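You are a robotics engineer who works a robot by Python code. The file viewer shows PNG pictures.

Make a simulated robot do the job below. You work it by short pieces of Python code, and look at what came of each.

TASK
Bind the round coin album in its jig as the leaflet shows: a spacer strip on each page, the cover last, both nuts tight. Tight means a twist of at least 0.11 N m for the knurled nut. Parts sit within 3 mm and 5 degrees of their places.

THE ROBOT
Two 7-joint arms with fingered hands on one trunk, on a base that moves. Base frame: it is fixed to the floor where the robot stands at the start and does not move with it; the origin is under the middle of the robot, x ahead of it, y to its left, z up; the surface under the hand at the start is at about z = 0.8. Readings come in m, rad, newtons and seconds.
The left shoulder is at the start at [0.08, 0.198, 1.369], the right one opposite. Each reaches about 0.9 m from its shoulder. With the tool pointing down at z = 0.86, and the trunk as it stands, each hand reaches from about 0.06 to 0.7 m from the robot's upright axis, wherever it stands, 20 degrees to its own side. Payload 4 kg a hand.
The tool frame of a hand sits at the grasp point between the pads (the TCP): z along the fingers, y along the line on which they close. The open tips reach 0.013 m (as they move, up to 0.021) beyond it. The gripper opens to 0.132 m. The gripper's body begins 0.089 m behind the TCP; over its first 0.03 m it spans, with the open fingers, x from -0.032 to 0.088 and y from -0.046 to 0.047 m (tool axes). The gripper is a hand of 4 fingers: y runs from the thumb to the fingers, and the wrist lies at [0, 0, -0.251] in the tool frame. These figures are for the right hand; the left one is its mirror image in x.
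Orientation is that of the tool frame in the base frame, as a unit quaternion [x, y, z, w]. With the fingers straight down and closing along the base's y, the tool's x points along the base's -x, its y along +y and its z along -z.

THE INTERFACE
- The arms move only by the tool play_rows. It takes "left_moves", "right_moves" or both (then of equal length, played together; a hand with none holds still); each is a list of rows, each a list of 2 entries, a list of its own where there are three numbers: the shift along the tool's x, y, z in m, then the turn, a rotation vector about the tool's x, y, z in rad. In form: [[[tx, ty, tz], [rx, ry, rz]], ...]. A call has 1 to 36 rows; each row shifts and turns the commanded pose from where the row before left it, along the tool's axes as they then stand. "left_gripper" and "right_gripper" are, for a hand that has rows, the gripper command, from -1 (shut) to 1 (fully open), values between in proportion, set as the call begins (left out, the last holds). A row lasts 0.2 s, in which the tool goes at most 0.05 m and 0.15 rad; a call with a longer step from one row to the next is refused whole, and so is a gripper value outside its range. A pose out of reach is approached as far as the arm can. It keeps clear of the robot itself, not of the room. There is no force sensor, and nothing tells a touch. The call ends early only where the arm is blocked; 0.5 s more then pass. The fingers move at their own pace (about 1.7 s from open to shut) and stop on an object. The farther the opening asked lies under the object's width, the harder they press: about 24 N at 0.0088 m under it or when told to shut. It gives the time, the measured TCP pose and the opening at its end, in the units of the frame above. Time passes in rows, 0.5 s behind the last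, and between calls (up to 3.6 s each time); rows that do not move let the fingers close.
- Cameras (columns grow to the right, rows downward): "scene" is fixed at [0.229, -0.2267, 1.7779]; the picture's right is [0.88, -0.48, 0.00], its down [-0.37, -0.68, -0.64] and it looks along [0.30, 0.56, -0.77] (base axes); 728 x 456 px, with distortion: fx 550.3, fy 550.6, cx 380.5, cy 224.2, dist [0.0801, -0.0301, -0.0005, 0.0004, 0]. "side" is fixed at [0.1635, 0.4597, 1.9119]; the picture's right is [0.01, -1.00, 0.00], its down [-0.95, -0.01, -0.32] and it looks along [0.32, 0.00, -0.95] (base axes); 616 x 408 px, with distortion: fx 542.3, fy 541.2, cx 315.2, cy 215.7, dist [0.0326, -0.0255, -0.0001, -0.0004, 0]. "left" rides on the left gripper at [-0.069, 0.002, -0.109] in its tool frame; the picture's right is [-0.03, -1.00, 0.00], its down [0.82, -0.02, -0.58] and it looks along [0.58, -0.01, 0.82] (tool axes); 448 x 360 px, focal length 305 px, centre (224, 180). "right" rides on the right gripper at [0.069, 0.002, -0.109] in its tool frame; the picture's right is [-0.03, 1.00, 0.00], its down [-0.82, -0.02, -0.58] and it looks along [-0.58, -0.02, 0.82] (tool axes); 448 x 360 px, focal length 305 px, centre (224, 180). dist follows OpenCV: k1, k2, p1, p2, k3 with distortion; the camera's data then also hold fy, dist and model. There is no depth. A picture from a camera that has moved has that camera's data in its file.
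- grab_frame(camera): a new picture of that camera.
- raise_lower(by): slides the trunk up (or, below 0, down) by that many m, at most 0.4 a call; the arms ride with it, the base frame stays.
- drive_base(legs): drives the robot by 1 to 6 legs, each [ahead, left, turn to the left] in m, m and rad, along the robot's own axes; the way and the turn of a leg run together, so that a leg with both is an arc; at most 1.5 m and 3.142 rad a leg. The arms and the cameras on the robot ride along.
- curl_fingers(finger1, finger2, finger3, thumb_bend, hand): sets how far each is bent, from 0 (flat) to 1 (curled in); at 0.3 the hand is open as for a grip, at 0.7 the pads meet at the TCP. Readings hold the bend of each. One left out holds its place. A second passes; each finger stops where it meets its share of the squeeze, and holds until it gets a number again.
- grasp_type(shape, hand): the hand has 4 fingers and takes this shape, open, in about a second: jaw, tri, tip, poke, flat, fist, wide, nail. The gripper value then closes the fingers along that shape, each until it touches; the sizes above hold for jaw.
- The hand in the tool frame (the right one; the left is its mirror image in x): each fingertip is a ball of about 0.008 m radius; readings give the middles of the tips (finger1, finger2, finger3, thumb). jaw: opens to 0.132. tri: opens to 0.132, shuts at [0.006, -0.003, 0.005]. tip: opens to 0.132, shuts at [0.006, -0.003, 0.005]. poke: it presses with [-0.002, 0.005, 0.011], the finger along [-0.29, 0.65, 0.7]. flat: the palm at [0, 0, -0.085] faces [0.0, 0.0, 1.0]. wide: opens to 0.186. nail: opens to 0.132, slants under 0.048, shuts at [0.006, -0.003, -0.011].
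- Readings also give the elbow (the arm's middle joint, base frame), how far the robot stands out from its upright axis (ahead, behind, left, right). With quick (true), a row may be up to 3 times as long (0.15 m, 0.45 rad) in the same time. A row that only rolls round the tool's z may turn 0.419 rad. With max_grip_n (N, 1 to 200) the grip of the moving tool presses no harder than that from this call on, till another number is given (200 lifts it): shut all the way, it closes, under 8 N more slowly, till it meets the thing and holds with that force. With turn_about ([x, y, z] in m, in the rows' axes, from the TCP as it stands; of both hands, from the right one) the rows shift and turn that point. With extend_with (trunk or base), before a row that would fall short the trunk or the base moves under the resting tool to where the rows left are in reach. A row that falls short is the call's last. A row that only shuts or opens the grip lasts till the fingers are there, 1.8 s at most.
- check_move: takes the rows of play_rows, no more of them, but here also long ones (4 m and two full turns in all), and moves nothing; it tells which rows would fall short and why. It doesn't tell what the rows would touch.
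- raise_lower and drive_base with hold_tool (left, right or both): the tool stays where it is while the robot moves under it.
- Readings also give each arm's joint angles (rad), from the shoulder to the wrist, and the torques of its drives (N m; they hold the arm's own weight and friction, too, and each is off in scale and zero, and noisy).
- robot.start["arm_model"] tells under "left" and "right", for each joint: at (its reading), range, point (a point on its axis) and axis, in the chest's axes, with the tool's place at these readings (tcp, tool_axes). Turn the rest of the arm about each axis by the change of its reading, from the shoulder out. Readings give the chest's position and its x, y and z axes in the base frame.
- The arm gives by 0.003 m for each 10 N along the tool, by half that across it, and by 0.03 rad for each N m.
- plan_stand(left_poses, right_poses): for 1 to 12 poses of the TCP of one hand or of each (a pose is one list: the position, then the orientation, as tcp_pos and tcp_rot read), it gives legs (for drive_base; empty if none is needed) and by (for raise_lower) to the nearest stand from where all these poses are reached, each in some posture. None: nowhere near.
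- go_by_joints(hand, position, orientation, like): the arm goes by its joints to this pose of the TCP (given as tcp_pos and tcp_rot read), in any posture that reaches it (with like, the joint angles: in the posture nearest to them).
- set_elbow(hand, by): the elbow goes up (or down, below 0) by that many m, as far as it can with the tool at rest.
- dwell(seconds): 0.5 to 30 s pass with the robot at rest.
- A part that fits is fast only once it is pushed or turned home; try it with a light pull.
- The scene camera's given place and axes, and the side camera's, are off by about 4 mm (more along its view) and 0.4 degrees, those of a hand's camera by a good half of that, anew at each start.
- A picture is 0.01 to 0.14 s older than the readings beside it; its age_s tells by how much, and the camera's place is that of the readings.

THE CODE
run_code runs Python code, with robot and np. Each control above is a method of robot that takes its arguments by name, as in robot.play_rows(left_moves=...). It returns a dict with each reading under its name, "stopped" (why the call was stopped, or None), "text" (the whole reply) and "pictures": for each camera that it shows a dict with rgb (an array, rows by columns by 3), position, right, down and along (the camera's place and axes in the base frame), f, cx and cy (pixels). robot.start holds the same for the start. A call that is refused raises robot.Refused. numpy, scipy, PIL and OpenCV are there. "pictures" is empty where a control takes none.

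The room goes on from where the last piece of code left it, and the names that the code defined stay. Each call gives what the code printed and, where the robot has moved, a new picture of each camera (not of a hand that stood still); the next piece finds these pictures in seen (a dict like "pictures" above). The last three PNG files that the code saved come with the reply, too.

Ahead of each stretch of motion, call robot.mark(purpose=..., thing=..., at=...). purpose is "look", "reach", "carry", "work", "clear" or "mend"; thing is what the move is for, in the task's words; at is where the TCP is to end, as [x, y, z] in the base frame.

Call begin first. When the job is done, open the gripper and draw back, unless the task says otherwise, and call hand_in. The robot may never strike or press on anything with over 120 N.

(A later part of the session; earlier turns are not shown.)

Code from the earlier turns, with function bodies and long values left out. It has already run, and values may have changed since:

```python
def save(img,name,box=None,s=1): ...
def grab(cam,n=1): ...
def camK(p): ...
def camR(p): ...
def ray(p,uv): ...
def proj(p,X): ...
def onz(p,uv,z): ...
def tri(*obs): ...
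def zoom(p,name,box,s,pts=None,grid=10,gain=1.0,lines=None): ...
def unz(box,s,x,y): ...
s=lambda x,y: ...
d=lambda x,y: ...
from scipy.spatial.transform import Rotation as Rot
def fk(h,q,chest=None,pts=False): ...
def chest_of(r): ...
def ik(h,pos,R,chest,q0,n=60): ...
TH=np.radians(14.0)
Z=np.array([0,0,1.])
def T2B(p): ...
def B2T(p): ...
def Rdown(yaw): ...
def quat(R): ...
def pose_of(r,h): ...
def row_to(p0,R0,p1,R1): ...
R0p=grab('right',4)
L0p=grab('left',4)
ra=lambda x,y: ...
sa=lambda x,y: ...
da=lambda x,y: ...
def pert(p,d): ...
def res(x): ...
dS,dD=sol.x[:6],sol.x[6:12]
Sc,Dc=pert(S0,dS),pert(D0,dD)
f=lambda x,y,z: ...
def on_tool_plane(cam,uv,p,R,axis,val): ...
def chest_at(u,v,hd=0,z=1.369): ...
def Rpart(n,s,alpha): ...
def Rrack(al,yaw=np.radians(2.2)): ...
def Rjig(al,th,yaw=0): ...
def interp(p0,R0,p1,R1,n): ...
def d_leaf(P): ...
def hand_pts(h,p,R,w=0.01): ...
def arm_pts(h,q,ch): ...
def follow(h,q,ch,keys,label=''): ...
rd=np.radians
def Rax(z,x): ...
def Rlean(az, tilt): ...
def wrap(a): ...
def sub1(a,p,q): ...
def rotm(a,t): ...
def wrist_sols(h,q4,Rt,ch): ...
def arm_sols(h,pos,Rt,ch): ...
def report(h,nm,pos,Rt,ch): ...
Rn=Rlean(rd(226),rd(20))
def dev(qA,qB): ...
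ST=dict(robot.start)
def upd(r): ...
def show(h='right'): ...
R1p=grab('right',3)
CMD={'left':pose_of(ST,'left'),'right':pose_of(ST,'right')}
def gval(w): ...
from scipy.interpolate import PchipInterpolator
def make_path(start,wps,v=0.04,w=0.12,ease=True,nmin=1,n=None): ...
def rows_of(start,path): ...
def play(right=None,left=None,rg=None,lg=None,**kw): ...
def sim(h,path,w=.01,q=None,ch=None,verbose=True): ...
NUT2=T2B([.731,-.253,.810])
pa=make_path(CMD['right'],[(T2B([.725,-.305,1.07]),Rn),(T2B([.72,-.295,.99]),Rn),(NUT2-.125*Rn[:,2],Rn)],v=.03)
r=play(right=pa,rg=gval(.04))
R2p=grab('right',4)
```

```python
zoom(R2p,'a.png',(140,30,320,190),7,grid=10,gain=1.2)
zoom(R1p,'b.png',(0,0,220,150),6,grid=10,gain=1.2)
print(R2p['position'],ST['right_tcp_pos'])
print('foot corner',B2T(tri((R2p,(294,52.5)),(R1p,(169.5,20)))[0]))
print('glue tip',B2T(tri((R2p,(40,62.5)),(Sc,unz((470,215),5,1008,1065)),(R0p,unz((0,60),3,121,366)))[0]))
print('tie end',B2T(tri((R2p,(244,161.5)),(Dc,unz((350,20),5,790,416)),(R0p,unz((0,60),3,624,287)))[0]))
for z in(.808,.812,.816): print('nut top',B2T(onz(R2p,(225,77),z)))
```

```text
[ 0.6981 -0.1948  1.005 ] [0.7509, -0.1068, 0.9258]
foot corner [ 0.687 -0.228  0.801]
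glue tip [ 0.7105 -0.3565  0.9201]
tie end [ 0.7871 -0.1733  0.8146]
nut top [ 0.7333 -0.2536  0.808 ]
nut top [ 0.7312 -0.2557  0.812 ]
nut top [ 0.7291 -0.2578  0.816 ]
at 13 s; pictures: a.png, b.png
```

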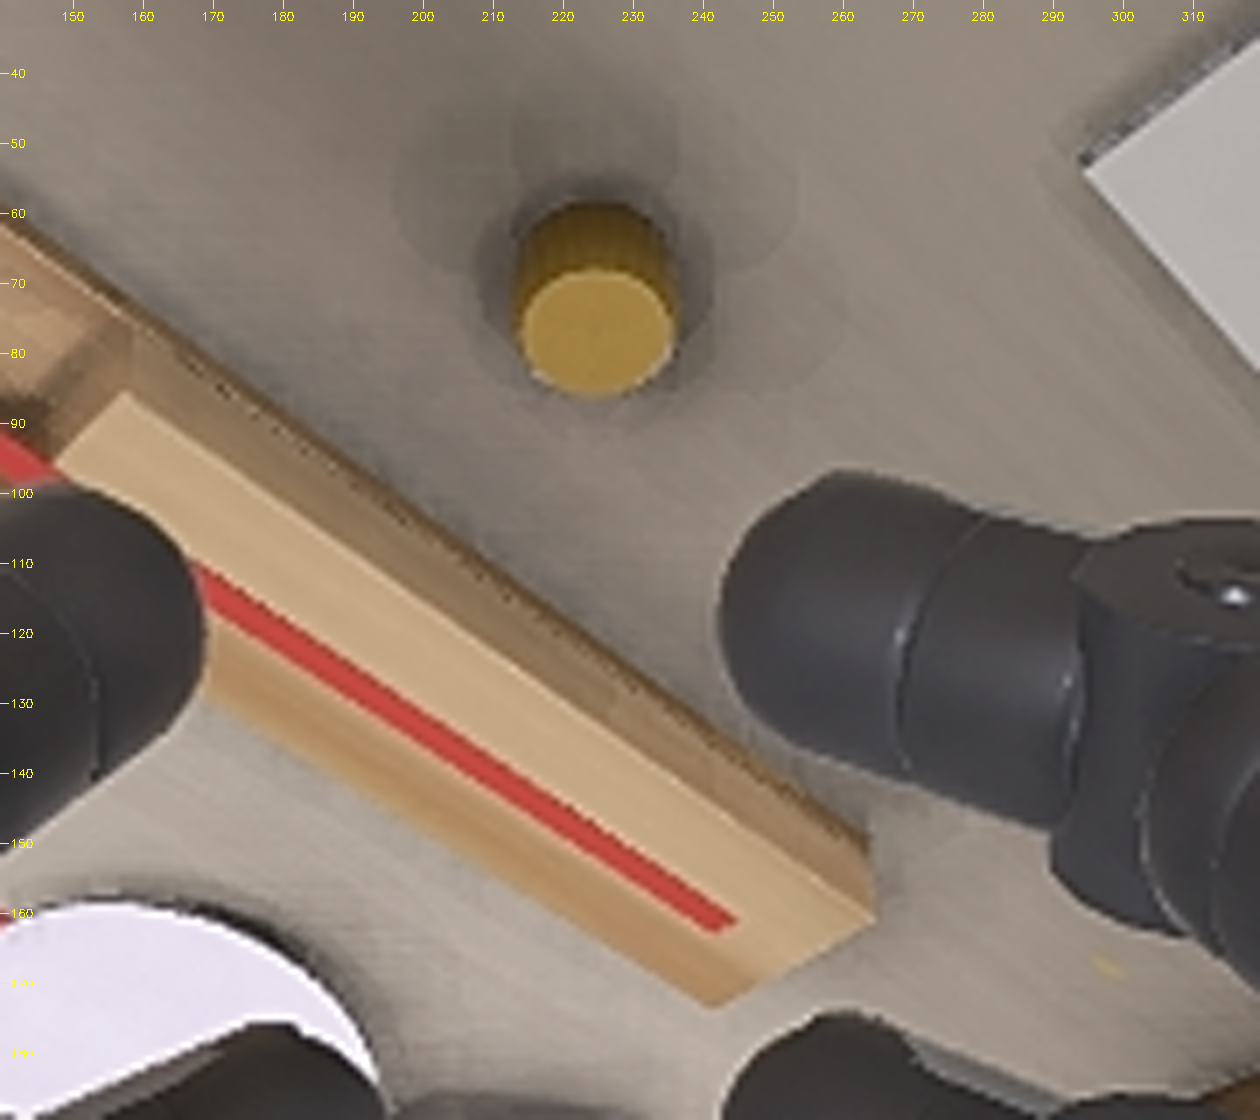

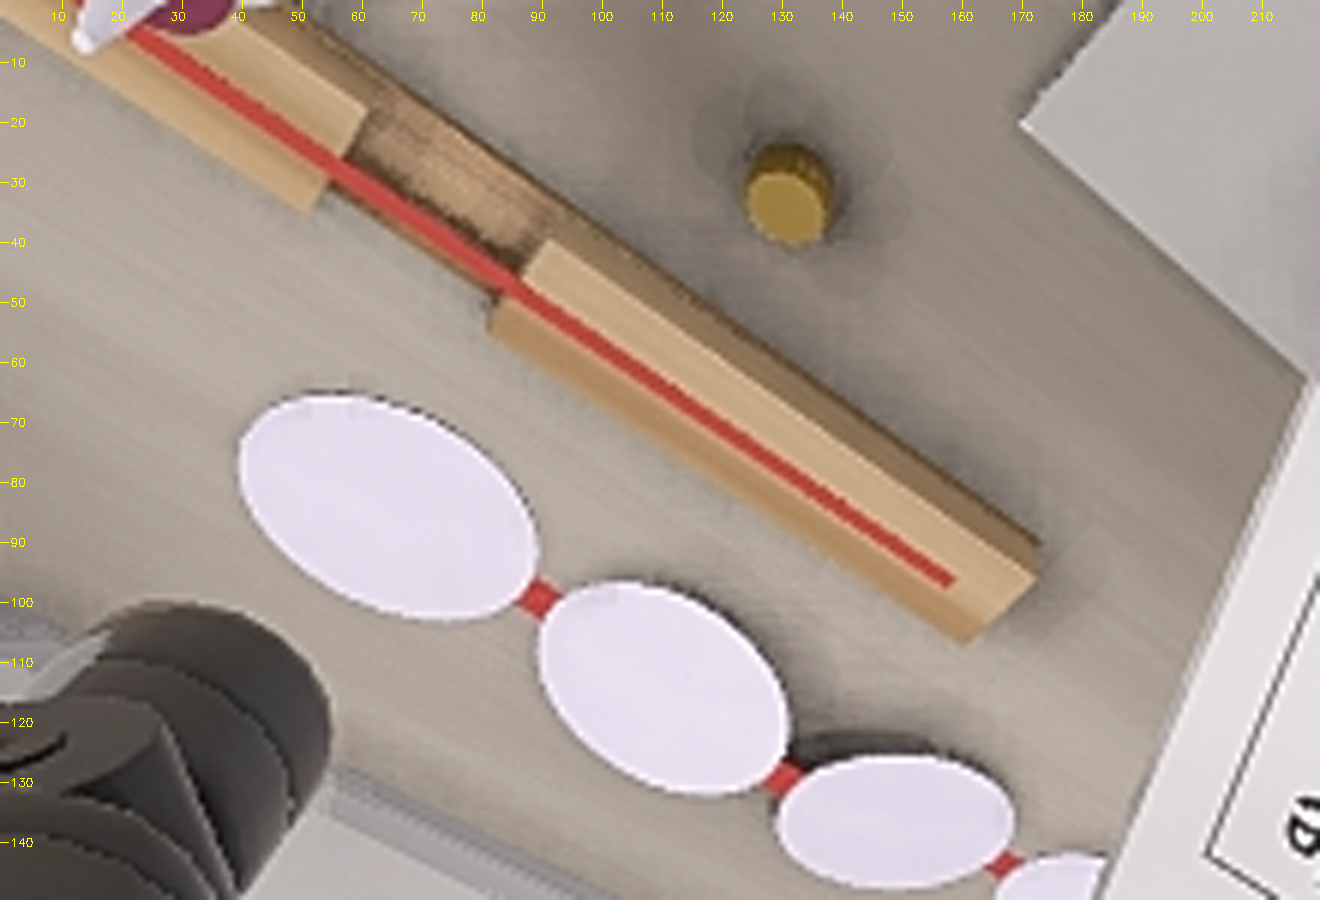

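```python
a2=lambda x,y:(R2p,unz((140,30),7,x,y)); a1=lambda x,y:(R1p,unz((0,0),6,x,y))
for nm,o in[('nut',(a2(597,332),a1(787,207))),('holder top end',(a2(877,917),a1(1037,578))),('holder bot end',(a2(868,838),a1(1043,543))),('holder top mid',(a2(126,392),a1(548,238))),('foot',(a2(1085,172),a1(1019,123)))]:
    X,e=tri(*o); print(nm,B2T(X),np.round(e,4))
X=onz(*a2(597,332),.812); print('diam',np.linalg.norm(onz(*a2(519,332),.812)-onz(*a2(676,332),.812)))
for z in(.798,.8,.802): print(z,B2T(onz(*a2(597,200),z)),B2T(onz(*a2(597,268),.812)))
p,R=pose_of(ST,'right')
def ballc(cam,uv,x): return on_tool_plane(cam,uv,p,R,0,x)
print(ballc(R2p,(260,118.5),.018),ballc(R2p,(150.5,119),.018),ballc(R2p,(257,189.5),-.018),ballc(R2p,(179,191),-.018))
print('dip',ballc(R2p,(316,112),.0275),'pip',ballc(R2p,(398,156),.029))
print('cam in tool',R.T@(R2p['position']-p),camR(R2p)@R)
```

```text
nut [ 0.7319 -0.2551  0.8107] [0. 0.]
holder top end [ 0.7732 -0.1584  0.8143] [0. 0.]
holder bot end [ 0.7743 -0.1573  0.7983] [0.0002 0.0002]
holder top mid [ 0.7693 -0.2892  0.8167] [0.0002 0.0002]
foot [ 0.6865 -0.2283  0.8033] [0.0001 0.0001]
diam 0.016744211639195598
0.798 [ 0.7266 -0.2601  0.798 ] [ 0.7257 -0.2613  0.812 ]
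0.8 [ 0.7256 -0.2611  0.8   ] [ 0.7257 -0.2613  0.812 ]
0.802 [ 0.7247 -0.262   0.802 ] [ 0.7257 -0.2613  0.812 ]
[0.018  0.0144 0.0055] [ 0.018  -0.0304  0.0075] [-0.018   0.0145  0.0056] [-0.018  -0.0224  0.0056]
dip [ 0.0275  0.0314 -0.0116] pip [ 0.029   0.0438 -0.0437]
cam in tool [ 0.0693  0.0014 -0.1095] [[-0.0259  0.9997  0.0018]
 [-0.816  -0.0201 -0.5776]
 [-0.5774 -0.0165  0.8163]]
at 13 s; pictures: none, as the robot has not moved
```

```python
dR=np.array([.0036,0,0,0,0,0])
Rn=Rlean(rd(229),rd(25))
nut=tri(*[(pert(c,dR),uv) for c,uv in(a2(597,332),a1(787,207))])[0]; print(B2T(nut))
off=np.array([.018,-.004,.0045])
pg=np.array([nut[0],nut[1],.8098])-Rn@off
pa=make_path(CMD['right'],[(pg+[0,0,.07]+T2B([-.012,-.004,0]),Rn),(pg+[0,0,.022],Rn)],v=.025)
sim('right',pa+[(pg,Rn)],.04)
def d_bottle(path):
    m=9
    for p,R in path:
        b,rb=hand_pts('right',p,R,.035); b=B2T(b)
        for z,r_ in[(.83,.023),(.85,.023),(.865,.021),(.89,.01),(.9,.006),(.918,.003)]:
            m=min(m,(np.linalg.norm(b-[.7105,-.355,z],axis=1)-rb-r_).min())
    return m
print(d_bottle(pa+[(pg,Rn)]))
if d_bottle(pa+[(pg,Rn)])>.008:
    r=play(right=pa); R3p=grab('right',3); zoom(R3p,'a.png',(100,30,340,220),5,pts=proj(pert(R3p,dR),nut)); print(r['right_fingertips'])
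```

```text
[ 0.7294 -0.2525  0.8108]
right rows 7 ik err 0.0000 leaflet clr 0.042 q end [-0.1   0.53  0.05  0.88  0.81 -1.47 -2.23] qmin [-0.1   0.33  0.05  0.88  0.81 -1.99 -2.23] qmax [-0.06  0.53  0.33  1.18  0.96 -1.47 -1.87]
0.025119536577802765
right n 6 err mm [ 1.5  0.5 -0.3] mrad [ 3.  0. -4.] w 0.04 q [-0.098, 0.48, 0.112, 0.972, 0.846, -1.592, -2.147] t 14.9
[[0.0187, 0.0279, 0.0047], [-0.0178, 0.028, 0.0051], [-0.0181, -0.0276, 0.0049], [0.0178, -0.0285, 0.0053]]
at 15 s; pictures: scene, right, side, a.png
```

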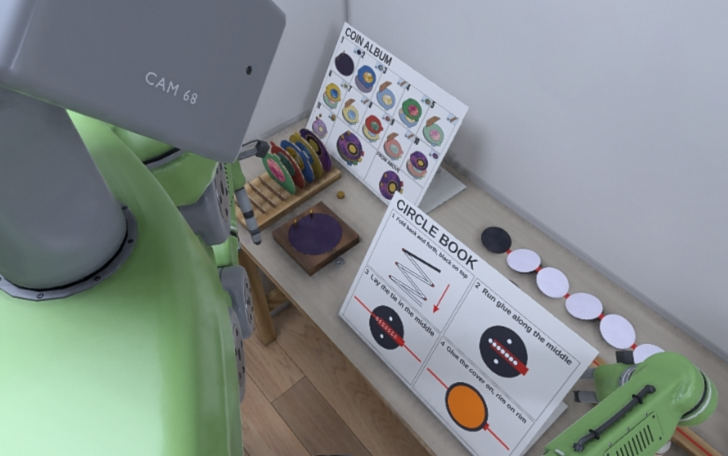

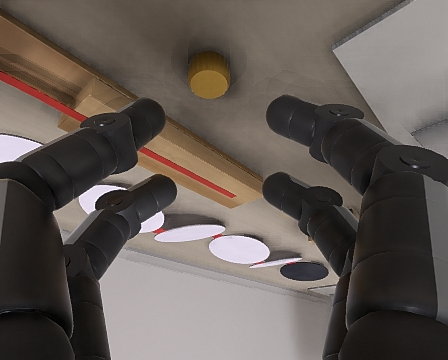

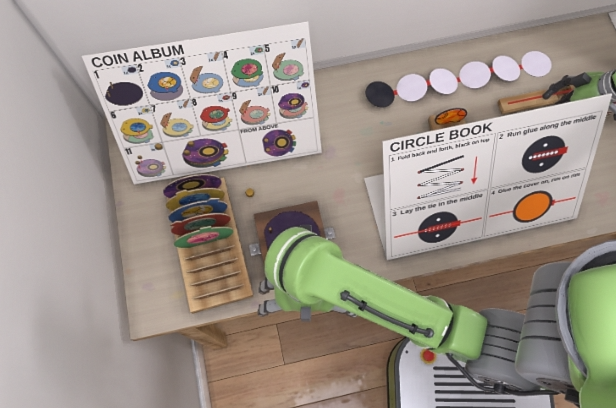

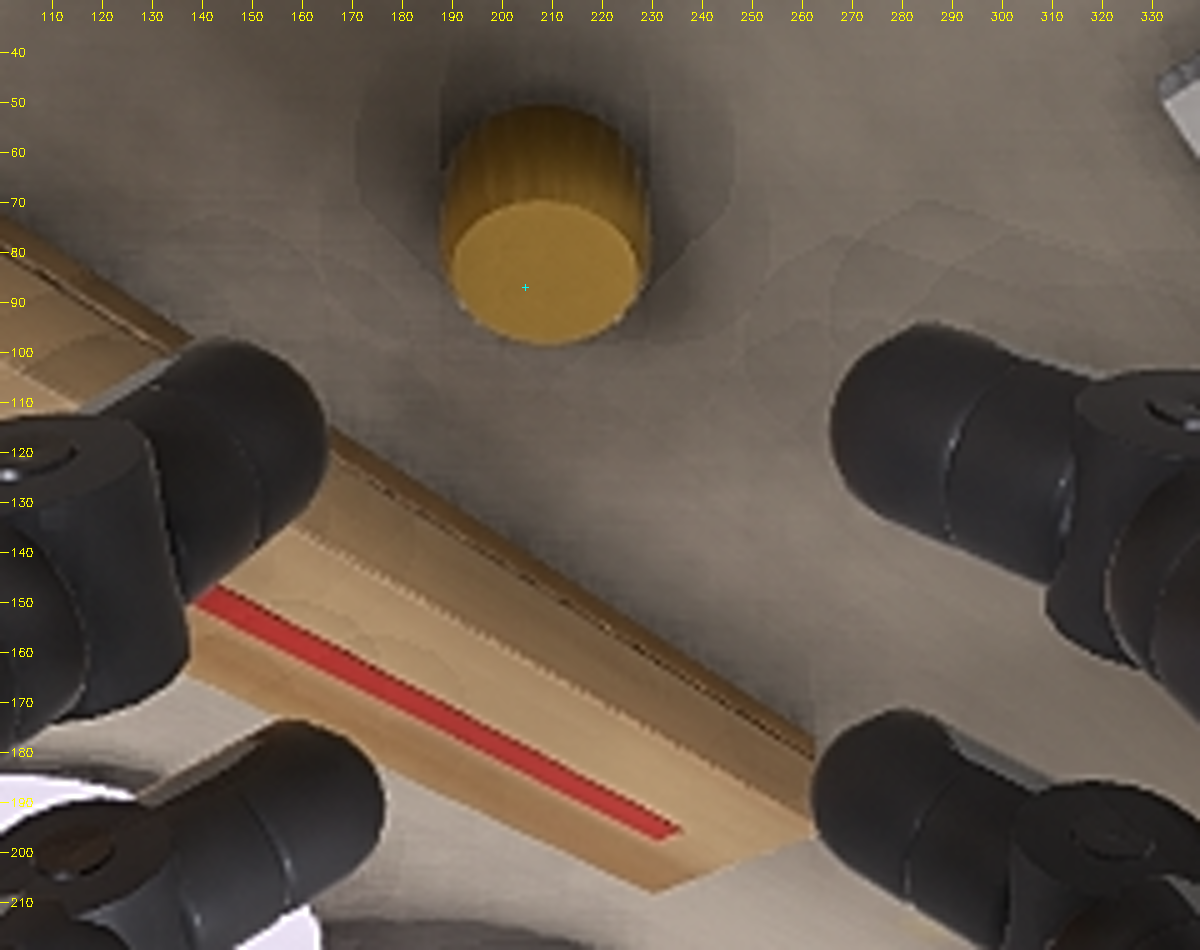

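```python
c3=pert(R3p,dR); p,R=pose_of(ST,'right')
uv=unz((100,30),5,546,273)
X,e=tri((c3,uv),(pert(R1p,dR),a1(787,207)[1]),(pert(R2p,dR),a2(597,332)[1])); print(B2T(X),e)
for z in(.810,.812,.814):
    Xn=onz(c3,uv,z); print(B2T(Xn),R.T@(Xn-p),np.linalg.norm(onz(c3,unz((100,30),5,451,273),z)-onz(c3,unz((100,30),5,641,273),z)))
print([ballc(c3,uv,x) for uv,x in[((284,116),.018),((146.5,116.5),.018),((277.5,188),-.018),((161.5,189),-.018)]])
```

```text
[ 0.7286 -0.2524  0.8107] [0.0014340630211409013, 0.0006736360409902472, 0.0007653417073932509]
[ 0.7275 -0.2519  0.81  ] [ 0.029  -0.0015  0.0231] 0.016246855256785434
[ 0.7261 -0.2532  0.812 ] [ 0.0298 -0.0013  0.0205] 0.015923670137927448
[ 0.7248 -0.2545  0.814 ] [ 0.0307 -0.0012  0.0179] 0.015600485019069561
[array([0.018 , 0.0301, 0.0133]), array([ 0.018 , -0.0286,  0.0159]), array([-0.018 ,  0.0298,  0.0109]), array([-0.018 , -0.0265,  0.0119])]
at 15 s; pictures: none, as the robot has not moved
```

```python
MOUNT={}
for h,c in(('right',R0p),('left',L0p)):
    p_,R_=pose_of(robot.start,h); MOUNT[h]=(R_.T@(c['position']-p_),R_.T@camR(c).T); print(MOUNT[h])
def tool_of(c,h):
    R=camR(c).T@MOUNT[h][1].T; return np.array(c['position'])-R@MOUNT[h][0],R
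pt,Rt=tool_of(R3p,'right'); print('pic',B2T(pt),'ST',B2T(p),'cmd',B2T(CMD['right'][0]),Rot.from_matrix(Rt@R.T).as_rotvec())
for i in range(3):
    c=grab('right'); print(B2T(tool_of(c,'right')[0]),c['age_s'])
print(B2T(tool_of(seen['right'],'right')[0]), B2T(tool_of(r['pictures']['right'],'right')[0]) if r['pictures'] else None)
print([on_tool_plane(c3,uv,pt,Rt,0,x) for uv,x in[((285.5,116),.018),((145.5,116.5),.018),((277.5,188),-.018),((161.5,189),-.018)]])
```

```text
(array([ 0.0693,  0.0026, -0.1067]), array([[-0.0249, -0.8167, -0.5765],
       [ 0.9997, -0.0202, -0.0146],
       [ 0.0003, -0.5767,  0.817 ]]))
(array([-0.0698,  0.0006, -0.1094]), array([[-0.0268,  0.816 ,  0.5774],
       [-0.9996, -0.0222, -0.0151],
       [ 0.0005, -0.5776,  0.8163]]))
pic [ 0.7363 -0.2397  0.8431] ST [ 0.7373 -0.2386  0.8432] cmd [ 0.7358 -0.239   0.8435] [-0.0019  0.0003  0.0018]
[ 0.7363 -0.2397  0.8431] 0.037
[ 0.7363 -0.2397  0.8431] 0.037
[ 0.7363 -0.2397  0.8431] 0.037
[ 0.7363 -0.2397  0.8431] None
[array([0.018 , 0.03  , 0.0103]), array([ 0.018 , -0.028 ,  0.0131]), array([-0.018 ,  0.0294,  0.0094]), array([-0.018 , -0.026 ,  0.0104])]
at 15 s; pictures: none, as the robot has not moved
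```

```python
def cam_tool(h,d=np.zeros(6)):
    sx=1 if h=='right' else -1
    Rm=MOUNT[h][1]
    c={'position':np.array([sx*.069,.002,-.109]),'right':Rm[:,0],'down':Rm[:,1],'along':Rm[:,2],'f':305.4,'cx':224.,'cy':180.}
    return pert(c,d)
def sph_outline(c,X,r,n=48):
    o=c['position'];d=np.array(X)-o;L=np.linalg.norm(d);d/=L;a=np.cross(d,c['down']);a/=np.linalg.norm(a);b=np.cross(d,a)
    rr=r*np.sqrt(1-(r/L)**2);cc=o+d*(L-r*r/L)
    return proj(c,[cc+rr*(np.cos(t)*a+np.sin(t)*b) for t in np.linspace(0,2*np.pi,n)])
def tips(w,z=.005): return np.array([[.018,w/2+.008,z],[-.018,w/2+.008,z],[-.018,-w/2-.008,z],[.018,-w/2-.008,z]])
ct=cam_tool('right')
zoom(R3p,'a.png',(100,70,340,230),5,lines=[sph_outline(ct,t,.008) for t in tips(.04)],gain=1.5)
zoom(R1p,'b.png',(0,70,448,240),3,lines=[sph_outline(ct,t,.008) for t in tips(.132)],gain=1.5)
```

```text
at 15 s; pictures: a.png, b.png
```

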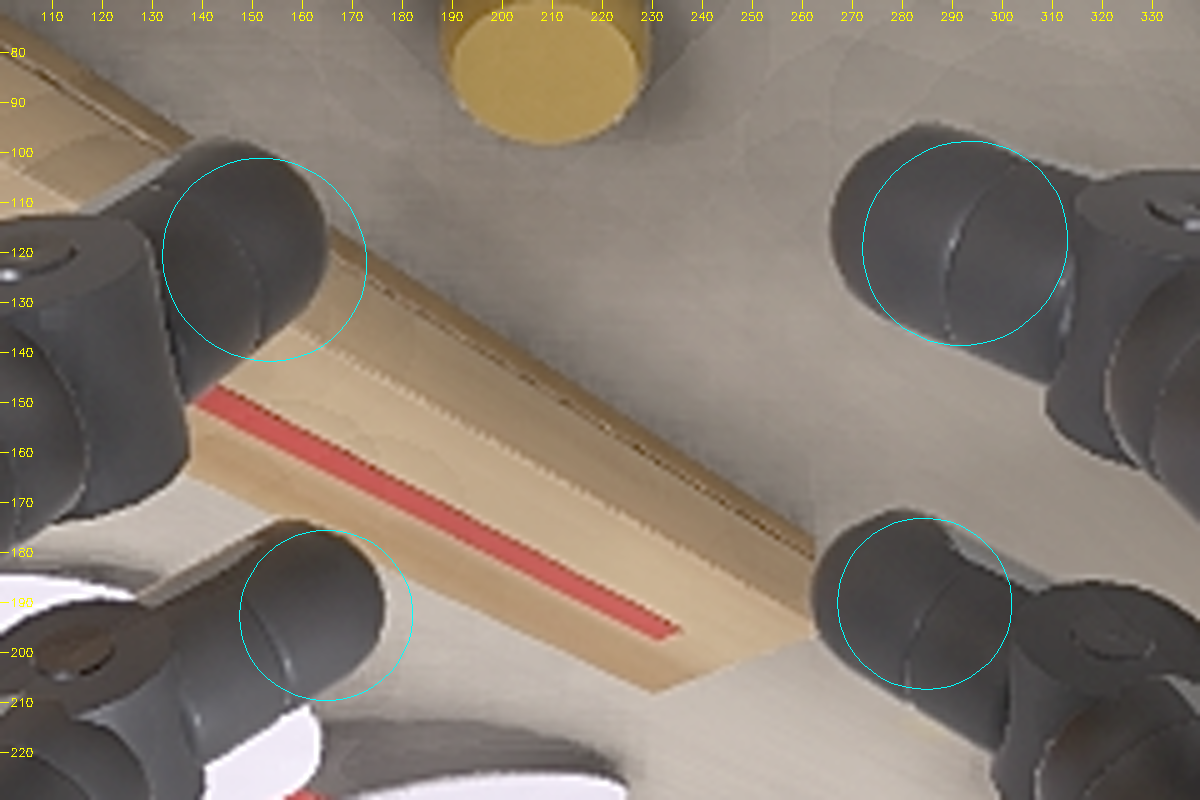

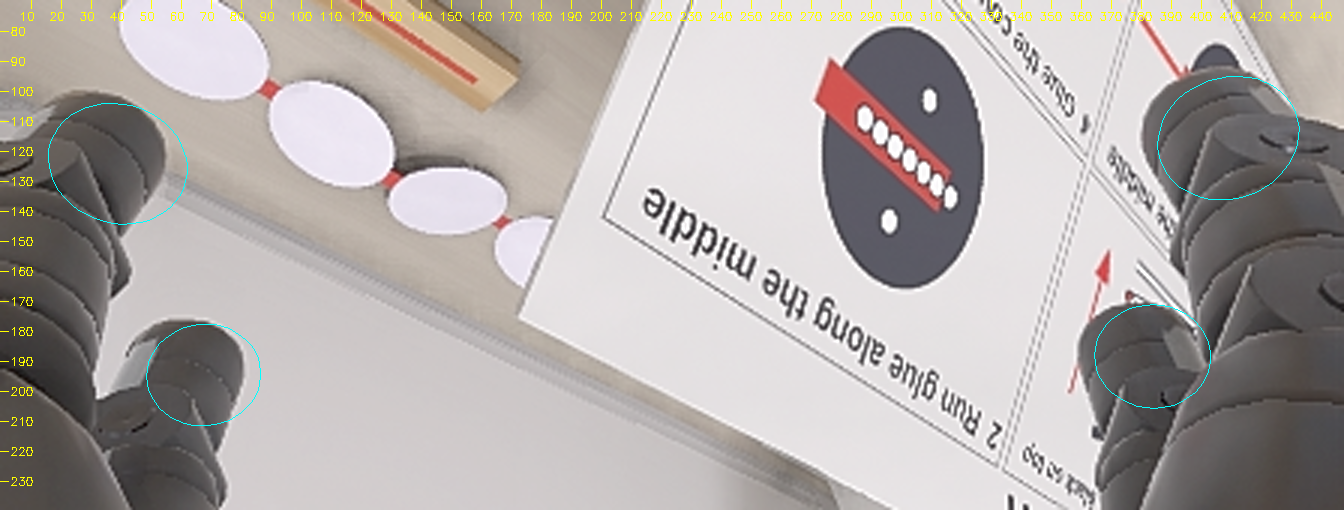

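```python
DM={'right':np.array([.0027,.0011,0,0,0,0]),'left':np.zeros(6)}
def cam_at(h,pose,img=None):
    c=cam_tool(h,DM[h]); p,R=pose; c=dict(c)
    c['position']=p+R@c['position']
    for k in('right','down','along'): c[k]=R@c[k]
    if img is not None: c['rgb']=img['rgb']; c['avg']=img.get('avg')
    return c
c3=cam_at('right',CMD['right'],R3p)
nut=onz(c3,uv,.8118); print(B2T(nut),np.linalg.norm(onz(c3,unz((100,30),5,451,273),.8118)-onz(c3,unz((100,30),5,641,273),.8118)))
pg=np.array([nut[0],nut[1],.8098])-Rn@np.array([.018,0,.005])
print(B2T(pg-CMD['right'][0]))
pa=make_path(CMD['right'],[(pg+[0,0,.008],Rn),(pg,Rn)],v=.006)
r=play(right=pa,rg=gval(.028)); print(r['right_fingertips'])
R4p=grab('right',2); c4=cam_at('right',CMD['right'],R4p)
zoom(R4p,'a.png',(100,50,340,230),5,pts=proj(c4,nut),gain=1.3)
```

```text
[ 0.7293 -0.2512  0.8118] 0.016531223399555914
[ 0.0028 -0.0015 -0.0215]
right n 5 err mm [ 1.9 -0.1  0.7] mrad [-1. -1. -5.] w 0.0282 q [-0.094, 0.529, 0.061, 0.895, 0.817, -1.494, -2.217] t 16.9
[[0.0182, 0.0207, 0.0053], [-0.0173, 0.0219, 0.0046], [-0.0179, -0.0232, 0.0051], [0.0177, -0.0226, 0.0051]]
at 17 s; pictures: scene, right, side, a.png
```

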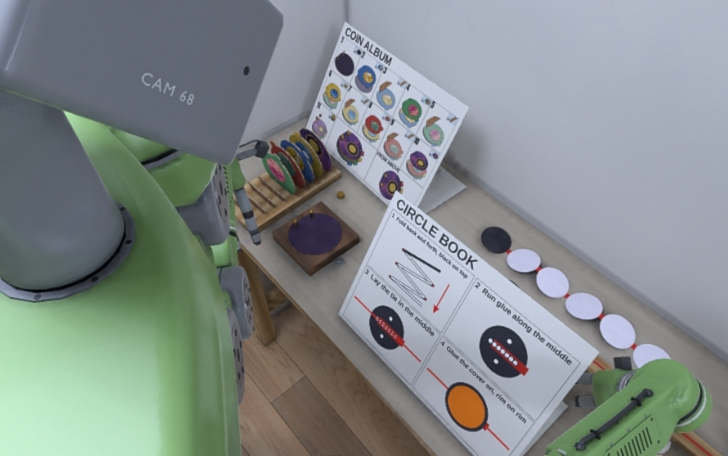

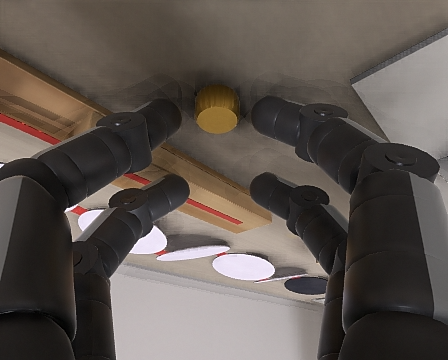

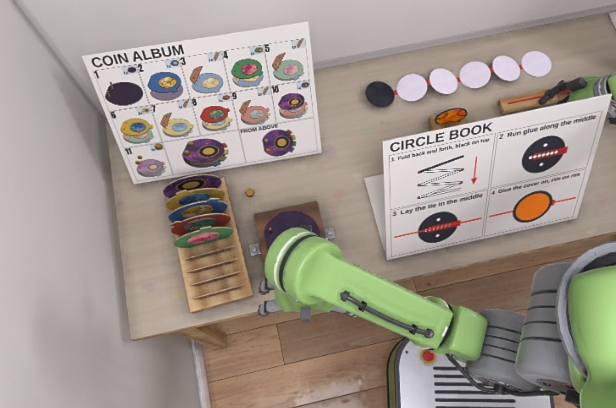

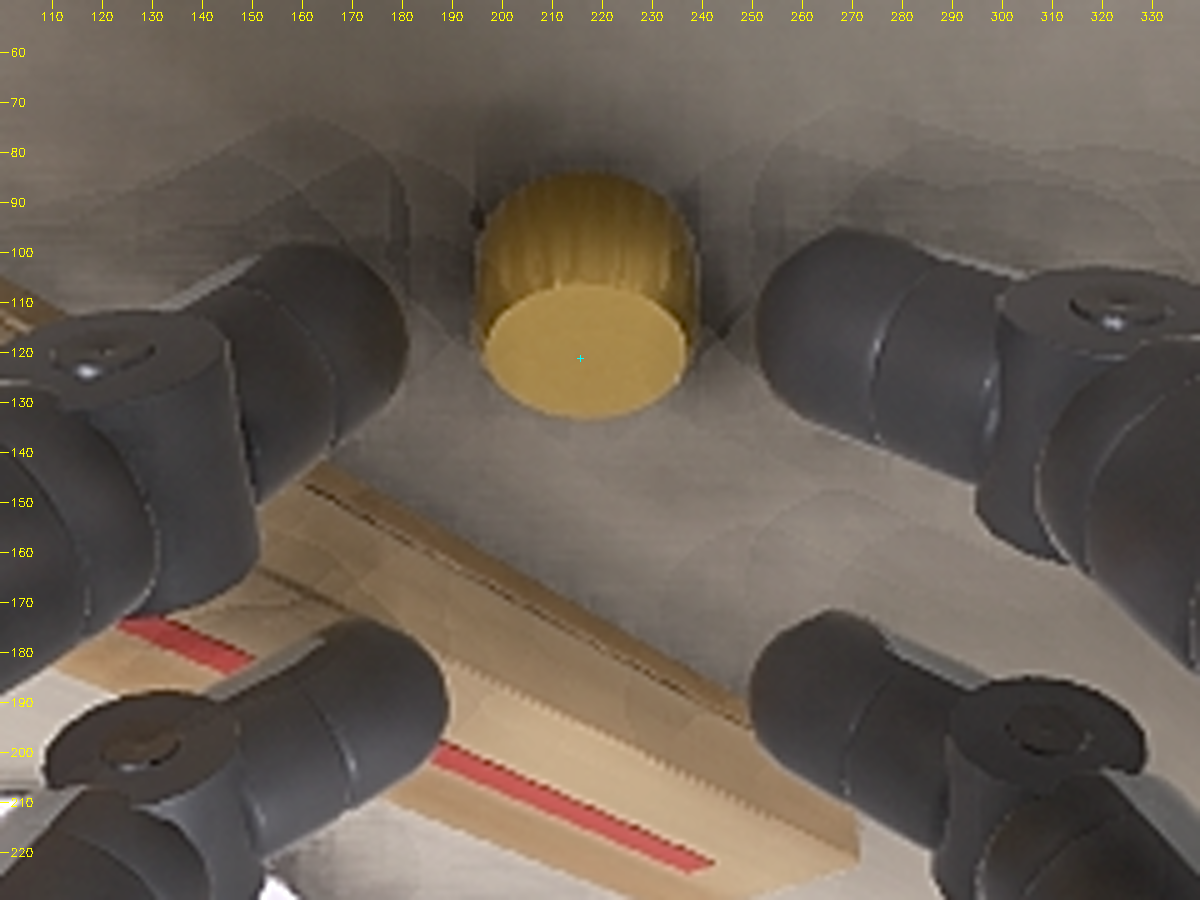

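```python
r=play(right=[CMD['right']],rg=-1,max_grip_n=10); print(r['right_fingertips'],r['right_bend'])
R5p=grab('right',1); zoom(R5p,'a.png',(100,50,340,230),4,gain=1.3)
robot.mark(purpose='carry',thing='far knurled nut',at=T2B([.70,.385,.822]).tolist())
p,R=CMD['right']
r=play(right=make_path(CMD['right'],[(p+[0,0,.04],R)],v=.012)); print(r['right_fingertips'],r['right_bend'])
R6p=grab('right',1); zoom(R6p,'b.png',(100,50,340,230),4,gain=1.3)
```

```text
right n 1 err mm [ 2.  -0.2  1. ] mrad [-2.  1. -3.] w 0.0142 q [-0.094, 0.531, 0.061, 0.894, 0.817, -1.496, -2.217] t 17.6
[[0.0178, 0.0169, 0.0049], [-0.0174, 0.0152, 0.0056], [-0.0168, -0.0137, 0.0052], [0.0176, -0.0154, 0.0053]] [0.65, 0.66, 0.66, 0.66]
right n 5 err mm [ 2.2 -1.4 -1.6] mrad [ 2.  0. -2.] w 0.0087 q [-0.093, 0.466, 0.152, 0.998, 0.867, -1.651, -2.105] t 19.2
[[0.0181, 0.014, 0.0041], [-0.0174, 0.006, 0.0035], [-0.0181, -0.0048, 0.0054], [0.0172, -0.0142, 0.0053]] [0.66, 0.71, 0.71, 0.66]
at 19 s; pictures: scene, right, side, a.png, b.png
```

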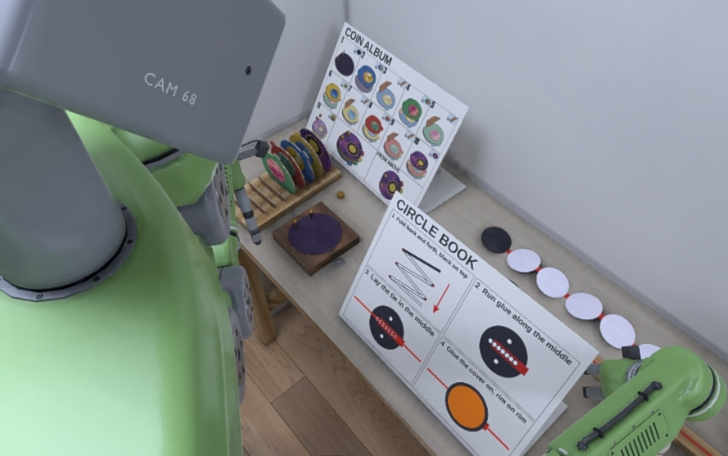

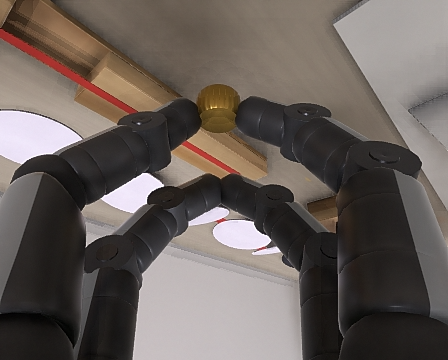

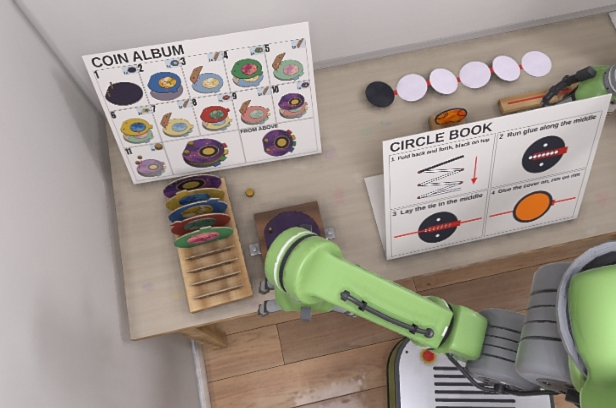

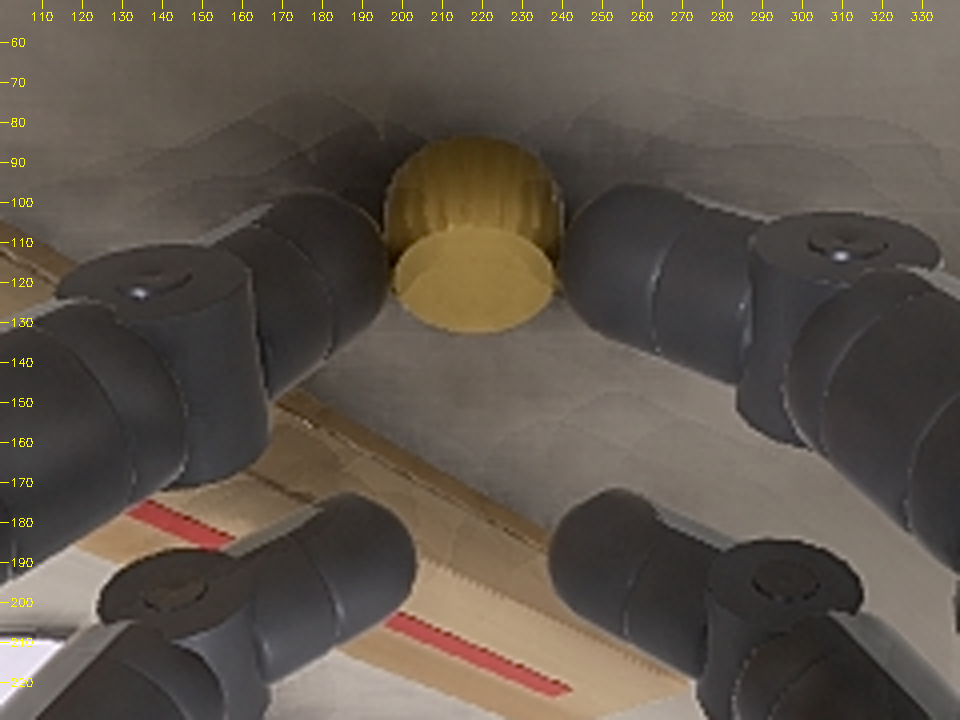

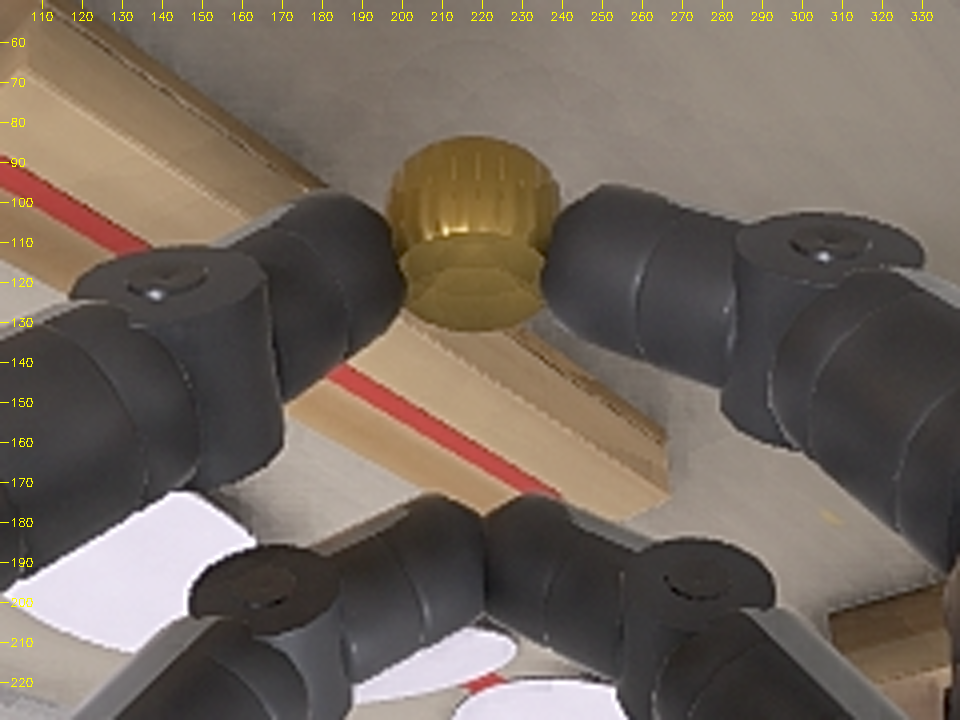

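```python
def base_of(): 
    x,y,h=ST['robot x, y, heading']; return np.array([x,y,0]),rotm(Z,h)
bp,bR=base_of()
Rn3=Rlean(rd(236),rd(25))
pr=make_path(CMD['right'],[(T2B([.715,-.272,.93]),Rn),(T2B([.722,-.296,1.04]),Rn),(T2B([.722,-.285,1.125]),Rn3)],v=.03)
Q,_,_=sim('right',pr,.02); print(d_bottle(pr))
pl0,Rl0=CMD['left']; sh=bp+[.08,.198,0]
def lp(j,rad,z,yaw): return (sh+[rad*np.cos(j),rad*np.sin(j),z],rotm(Z,yaw)@Rl0)
pl=make_path(CMD['left'],[lp(.85,.27,1.005,rd(-33)),lp(.45,.25,.99,rd(-66)),lp(.08,.23,.98,rd(-100))],w=.145)
Ql,_,_=sim('left',pl,.06)
print(len(pr),len(pl))
pr=make_path(CMD['right'],[(T2B([.715,-.272,.93]),Rn),(T2B([.722,-.296,1.04]),Rn),(T2B([.722,-.285,1.125]),Rn3)],v=.03,n=len(pl))
print(robot.check_move(right_moves=rows_of(CMD['right'],pr),left_moves=rows_of(CMD['left'],pl))['text'])
# the drive
goal=T2B([.08,.30,0]); gh=TH+rd(20)
dd=goal-bp; leg=rotm(Z,-gh/2)@dd*(gh/2)/np.sin(gh/2); print(leg,gh)
for t in np.linspace(0,1,9):
    h=gh*t; pos=bp+(rotm(Z,h/2)@leg*t*(np.sin(h/2)/(h/2) if h else 1)); Rb=rotm(Z,h); o=[]
    for hh,(p,R),q,w in(('right',pr[-1],Q[-1],.02),('left',pl[-1],Ql[-1],.06)):
        P_=pos+Rb@(p-bp); b,rb=hand_pts(hh,P_,Rb@R,w); a,ra_=arm_pts(hh,q,(pos+[0,0,1.385],Rb))
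        o.append((np.round(B2T(P_),2),round(min((d_leaf(a)-ra_).min(),(d_leaf(b)-rb).min()),3),round(max((B2T(a)[:,1]+ra_).max(),(B2T(b)[:,1]+rb).max()),2)))
    print(np.round(B2T(pos),2),o)
print('wall foot',B2T(onz(Dc,(196,380),0)),B2T(onz(Dc,(200,400),0)),B2T(onz(L0p,(190,230),0)),B2T(onz(L0p,(125,50),0)))
```

```text
right rows 11 ik err 0.0000 leaflet clr 0.050 q end [ 0.01  0.46  0.75  0.98  1.57 -2.66 -1.45] qmin [-0.08  0.34  0.19  0.98  0.9  -2.66 -2.07] qmax [ 0.02  0.46  0.75  1.19  1.57 -1.72 -1.45]
0.034921534209601826
left rows 14 ik err 0.0000 leaflet clr 0.038 q end [ 0.07 -1.07  1.36  1.67  2.09  2.58  1.85] qmin [ 0.07 -1.07  1.36  1.38  1.87  2.58  1.85] qmax [ 1.2  -0.88  1.55  1.67  2.09  2.84  2.17]
11 14
left hand would fall short: row 4, 5, 6, 7, 8, 9, 10, 11, 12, 13, 14 (row 4: the arm would meet the robot's body; short by 0.017 m and 0.087 rad; another posture of the arm reaches the last pose; with extend_with the robot looks for a place from which the rows are in reach)
left fingertips at the last pose, as now bent (base frame): [[0.519, 0.183, 0.974], [0.525, 0.218, 0.974], [0.379, 0.244, 0.974], [0.373, 0.208, 0.974]]
right fingertips at the last pose, as now bent (base frame): [[0.752, -0.111, 1.113], [0.772, -0.084, 1.128], [0.782, -0.087, 1.127], [0.78, -0.121, 1.112]]
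[-0.0379  0.3437  0.    ] 0.593411945678072
[ 0.14 -0.04  0.  ] [(array([ 0.72, -0.28,  1.12]), np.float64(0.086), np.float64(-0.2)), (array([0.49, 0.1 , 0.98]), np.float64(0.047), np.float64(0.23))]
[0.14 0.01 0.  ] [(array([ 0.74, -0.2 ,  1.12]), np.float64(0.077), np.float64(-0.15)), (array([0.48, 0.17, 0.98]), np.float64(0.053), np.float64(0.27))]
[0.14 0.05 0.  ] [(array([ 0.76, -0.11,  1.12]), np.float64(0.088), np.float64(-0.08)), (array([0.47, 0.24, 0.98]), np.float64(0.073), np.float64(0.31))]
[0.14 0.09 0.  ] [(array([ 0.77, -0.02,  1.12]), np.float64(0.094), np.float64(0.01)), (array([0.45, 0.3 , 0.98]), np.float64(0.116), np.float64(0.35))]
[0.13 0.14 0.  ] [(array([0.77, 0.07, 1.12]), np.float64(0.096), np.float64(0.1)), (array([0.43, 0.37, 0.98]), np.float64(0.179), np.float64(0.42))]
[0.12 0.18 0.  ] [(array([0.76, 0.16, 1.12]), np.float64(0.091), np.float64(0.19)), (array([0.4 , 0.43, 0.98]), np.float64(0.246), np.float64(0.48))]
[0.11 0.22 0.  ] [(array([0.75, 0.25, 1.12]), np.float64(0.089), np.float64(0.28)), (array([0.37, 0.49, 0.98]), np.float64(0.315), np.float64(0.55))]
[0.1  0.26 0.  ] [(array([0.73, 0.34, 1.12]), np.float64(0.133), np.float64(0.36)), (array([0.34, 0.55, 0.98]), np.float64(0.375), np.float64(0.6))]
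[0.08 0.3  0.  ] [(array([0.71, 0.42, 1.12]), np.float64(0.153), np.float64(0.45)), (array([0.3 , 0.61, 0.98]), np.float64(0.437), np.float64(0.66))]
wall foot [0.4153 0.7804 0.    ] [0.3492 0.7778 0.    ] [-0.706   0.8131  0.    ] [0.1819 0.7914 0.    ]
at 19 s; pictures: scene, side
```

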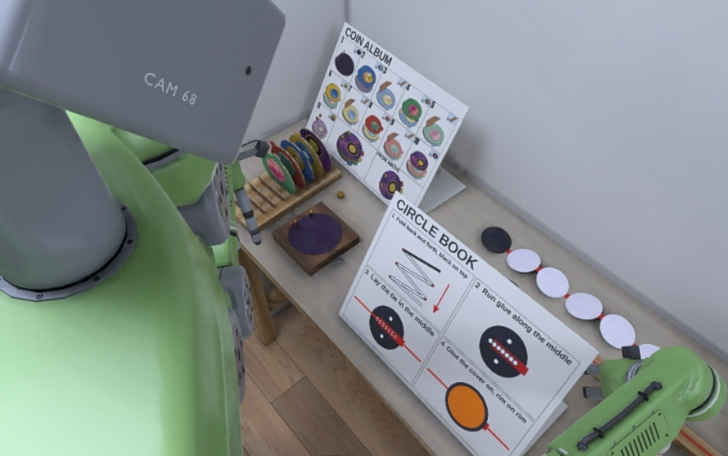

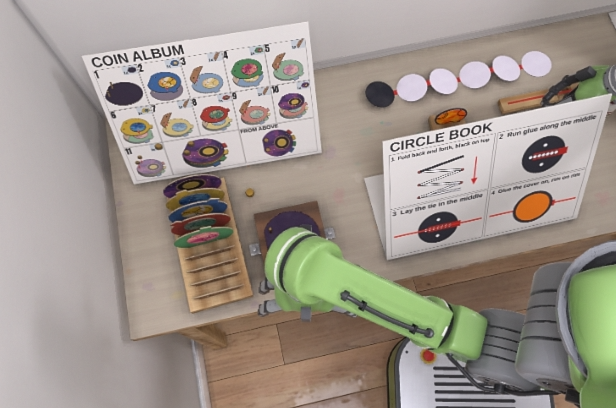

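```python
PV=T2B([.405,.525,.95])
pl=make_path(CMD['left'],[(PV,rotm(Z,rd(-125))@Rl0)],w=.148)
Ql,_,_=sim('left',pl,.09)
pr=make_path(CMD['right'],[(T2B([.715,-.272,.93]),Rn),(T2B([.722,-.296,1.04]),Rn),(T2B([.722,-.285,1.125]),Rn3)],v=.03,n=len(pl))
print(robot.check_move(right_moves=rows_of(CMD['right'],pr),left_moves=rows_of(CMD['left'],pl))['text'])
q=Ql[-1]
for t in np.linspace(0,1,9):
    h=gh*t; pos=bp+(rotm(Z,h/2)@leg*t*(np.sin(h/2)/(h/2) if h else 1)); Rb=rotm(Z,h)
    q,e=ik('left',*pl[-1],(pos+[0,0,1.385],Rb),q); print(np.round(q,2),round(e,4))
```

```text
left rows 16 ik err 0.0001 leaflet clr 0.213 q end [ 1.46 -0.37  1.48  0.65  2.37  2.19  0.3 ] qmin [ 1.26 -0.86  1.48  0.65  1.89  2.19  0.3 ] qmax [ 1.46 -0.37  1.56  1.34  2.37  2.82  2.13]
every row is in reach
left fingertips at the last pose, as now bent (base frame): [[0.316, 0.549, 0.945], [0.337, 0.579, 0.945], [0.216, 0.664, 0.945], [0.195, 0.634, 0.945]]
right fingertips at the last pose, as now bent (base frame): [[0.752, -0.111, 1.113], [0.772, -0.084, 1.128], [0.782, -0.087, 1.127], [0.78, -0.121, 1.112]]
[ 1.45 -0.35  1.45  0.64  2.38  2.17  0.32] 0.0001
[ 1.31 -0.59  1.56  0.79  2.37  2.18  0.38] 0.0001
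[ 1.13 -0.8   1.62  0.94  2.37  2.19  0.48] 0.0001
[ 0.93 -0.96  1.63  1.09  2.37  2.19  0.61] 0.0
[ 0.69 -1.06  1.61  1.21  2.37  2.19  0.77] 0.0
[ 0.43 -1.09  1.58  1.27  2.36  2.21  0.95] 0.0
[ 0.16 -1.05  1.55  1.27  2.34  2.23  1.13] 0.0
[-0.09 -0.95  1.53  1.22  2.33  2.26  1.29] 0.0
[-0.31 -0.8   1.5   1.12  2.31  2.28  1.41] 0.0002
at 19 s; pictures: scene, side
```

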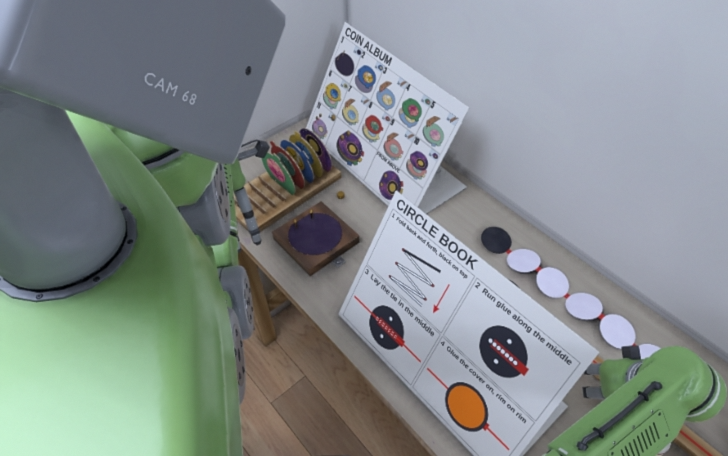

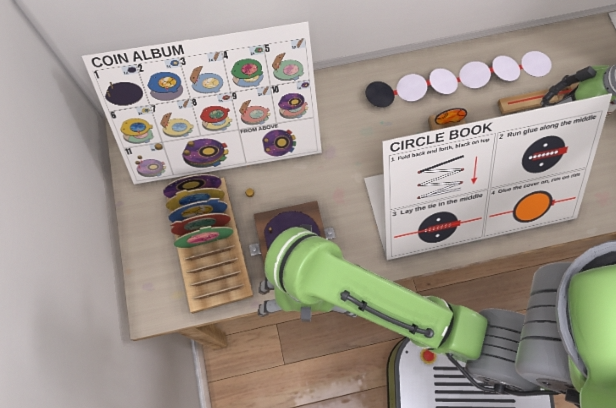

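```python
RV=Rax([0,0,-1],[np.cos(rd(-32)),np.sin(rd(-32)),0])
PV1=T2B([.488,.478,.91])
wl=[(pl0+(PV1-pl0)*.4+[0,0,.02],rotm(Z,rd(-66))@Rl0),(pl0+(PV1-pl0)*.75+[0,0,.015],rotm(Z,rd(-132))@Rl0),(PV1,RV)]
pl=make_path(CMD['left'],wl,w=.148)
Ql,_,_=sim('left',pl,.132)
pr=make_path(CMD['right'],[(T2B([.715,-.272,.93]),Rn),(T2B([.722,-.296,1.04]),Rn),(T2B([.722,-.285,1.125]),Rn3)],v=.025)
pr=pr+[pr[-1]]*(len(pl)-len(pr))
txt=robot.check_move(right_moves=rows_of(CMD['right'],pr),left_moves=rows_of(CMD['left'],pl))['text'];print(txt)
q=Ql[-1]
for t in np.linspace(0,1,9):
    h=gh*t; pos=bp+(rotm(Z,h/2)@leg*t*(np.sin(h/2)/(h/2) if h else 1)); Rb=rotm(Z,h)
    q,e=ik('left',*pl[-1],(pos+[0,0,1.385],Rb),q); print(np.round(q,2),round(e,4))
if 'every row' in txt:
    r=play(right=pr,left=pl)
```

```text
left rows 25 ik err 0.0002 leaflet clr 0.192 q end [ 1.23 -0.39  1.51  0.5   2.49  1.98 -0.62] qmin [ 1.23 -0.86  1.51  0.5   1.88  1.98 -0.62] qmax [ 1.25 -0.39  1.61  1.34  2.49  2.82  2.13]
every row is in reach
left fingertips at the last pose, as now bent (base frame): [[0.318, 0.516, 0.905], [0.352, 0.505, 0.905], [0.398, 0.646, 0.905], [0.364, 0.657, 0.905]]
right fingertips at the last pose, as now bent (base frame): [[0.752, -0.111, 1.113], [0.772, -0.084, 1.128], [0.782, -0.087, 1.127], [0.78, -0.121, 1.112]]
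[ 1.22 -0.36  1.48  0.49  2.5   1.96 -0.61] 0.0001
[ 1.05 -0.57  1.58  0.61  2.49  1.97 -0.52] 0.0001
[ 0.86 -0.73  1.63  0.72  2.49  1.98 -0.4 ] 0.0
[ 0.64 -0.83  1.64  0.81  2.49  1.98 -0.26] 0.0
[ 0.41 -0.86  1.63  0.86  2.48  1.99 -0.1 ] 0.0
[ 0.17 -0.83  1.6   0.86  2.48  2.01  0.05] 0.0
[-0.05 -0.74  1.56  0.82  2.47  2.02  0.19] 0.0002
[-0.25 -0.59  1.5   0.74  2.46  2.03  0.31] 0.0002
[-0.43 -0.4   1.41  0.64  2.47  2.03  0.42] 0.0001
right n 25 err mm [ 2.2 -0.1 -1. ] mrad [-1.  3. -3.] w 0.0087 q [0.01, 0.443, 0.799, 0.944, 1.545, -2.637, -1.477] t 25.2
left n 25 err mm [-0.1 -0.6 -0.9] mrad [1. 2. 1.] w 0.1319 q [1.23, -0.387, 1.408, 0.654, 2.445, 2.063, -0.67] t 25.2
at 25 s; pictures: scene, right, left, side
```

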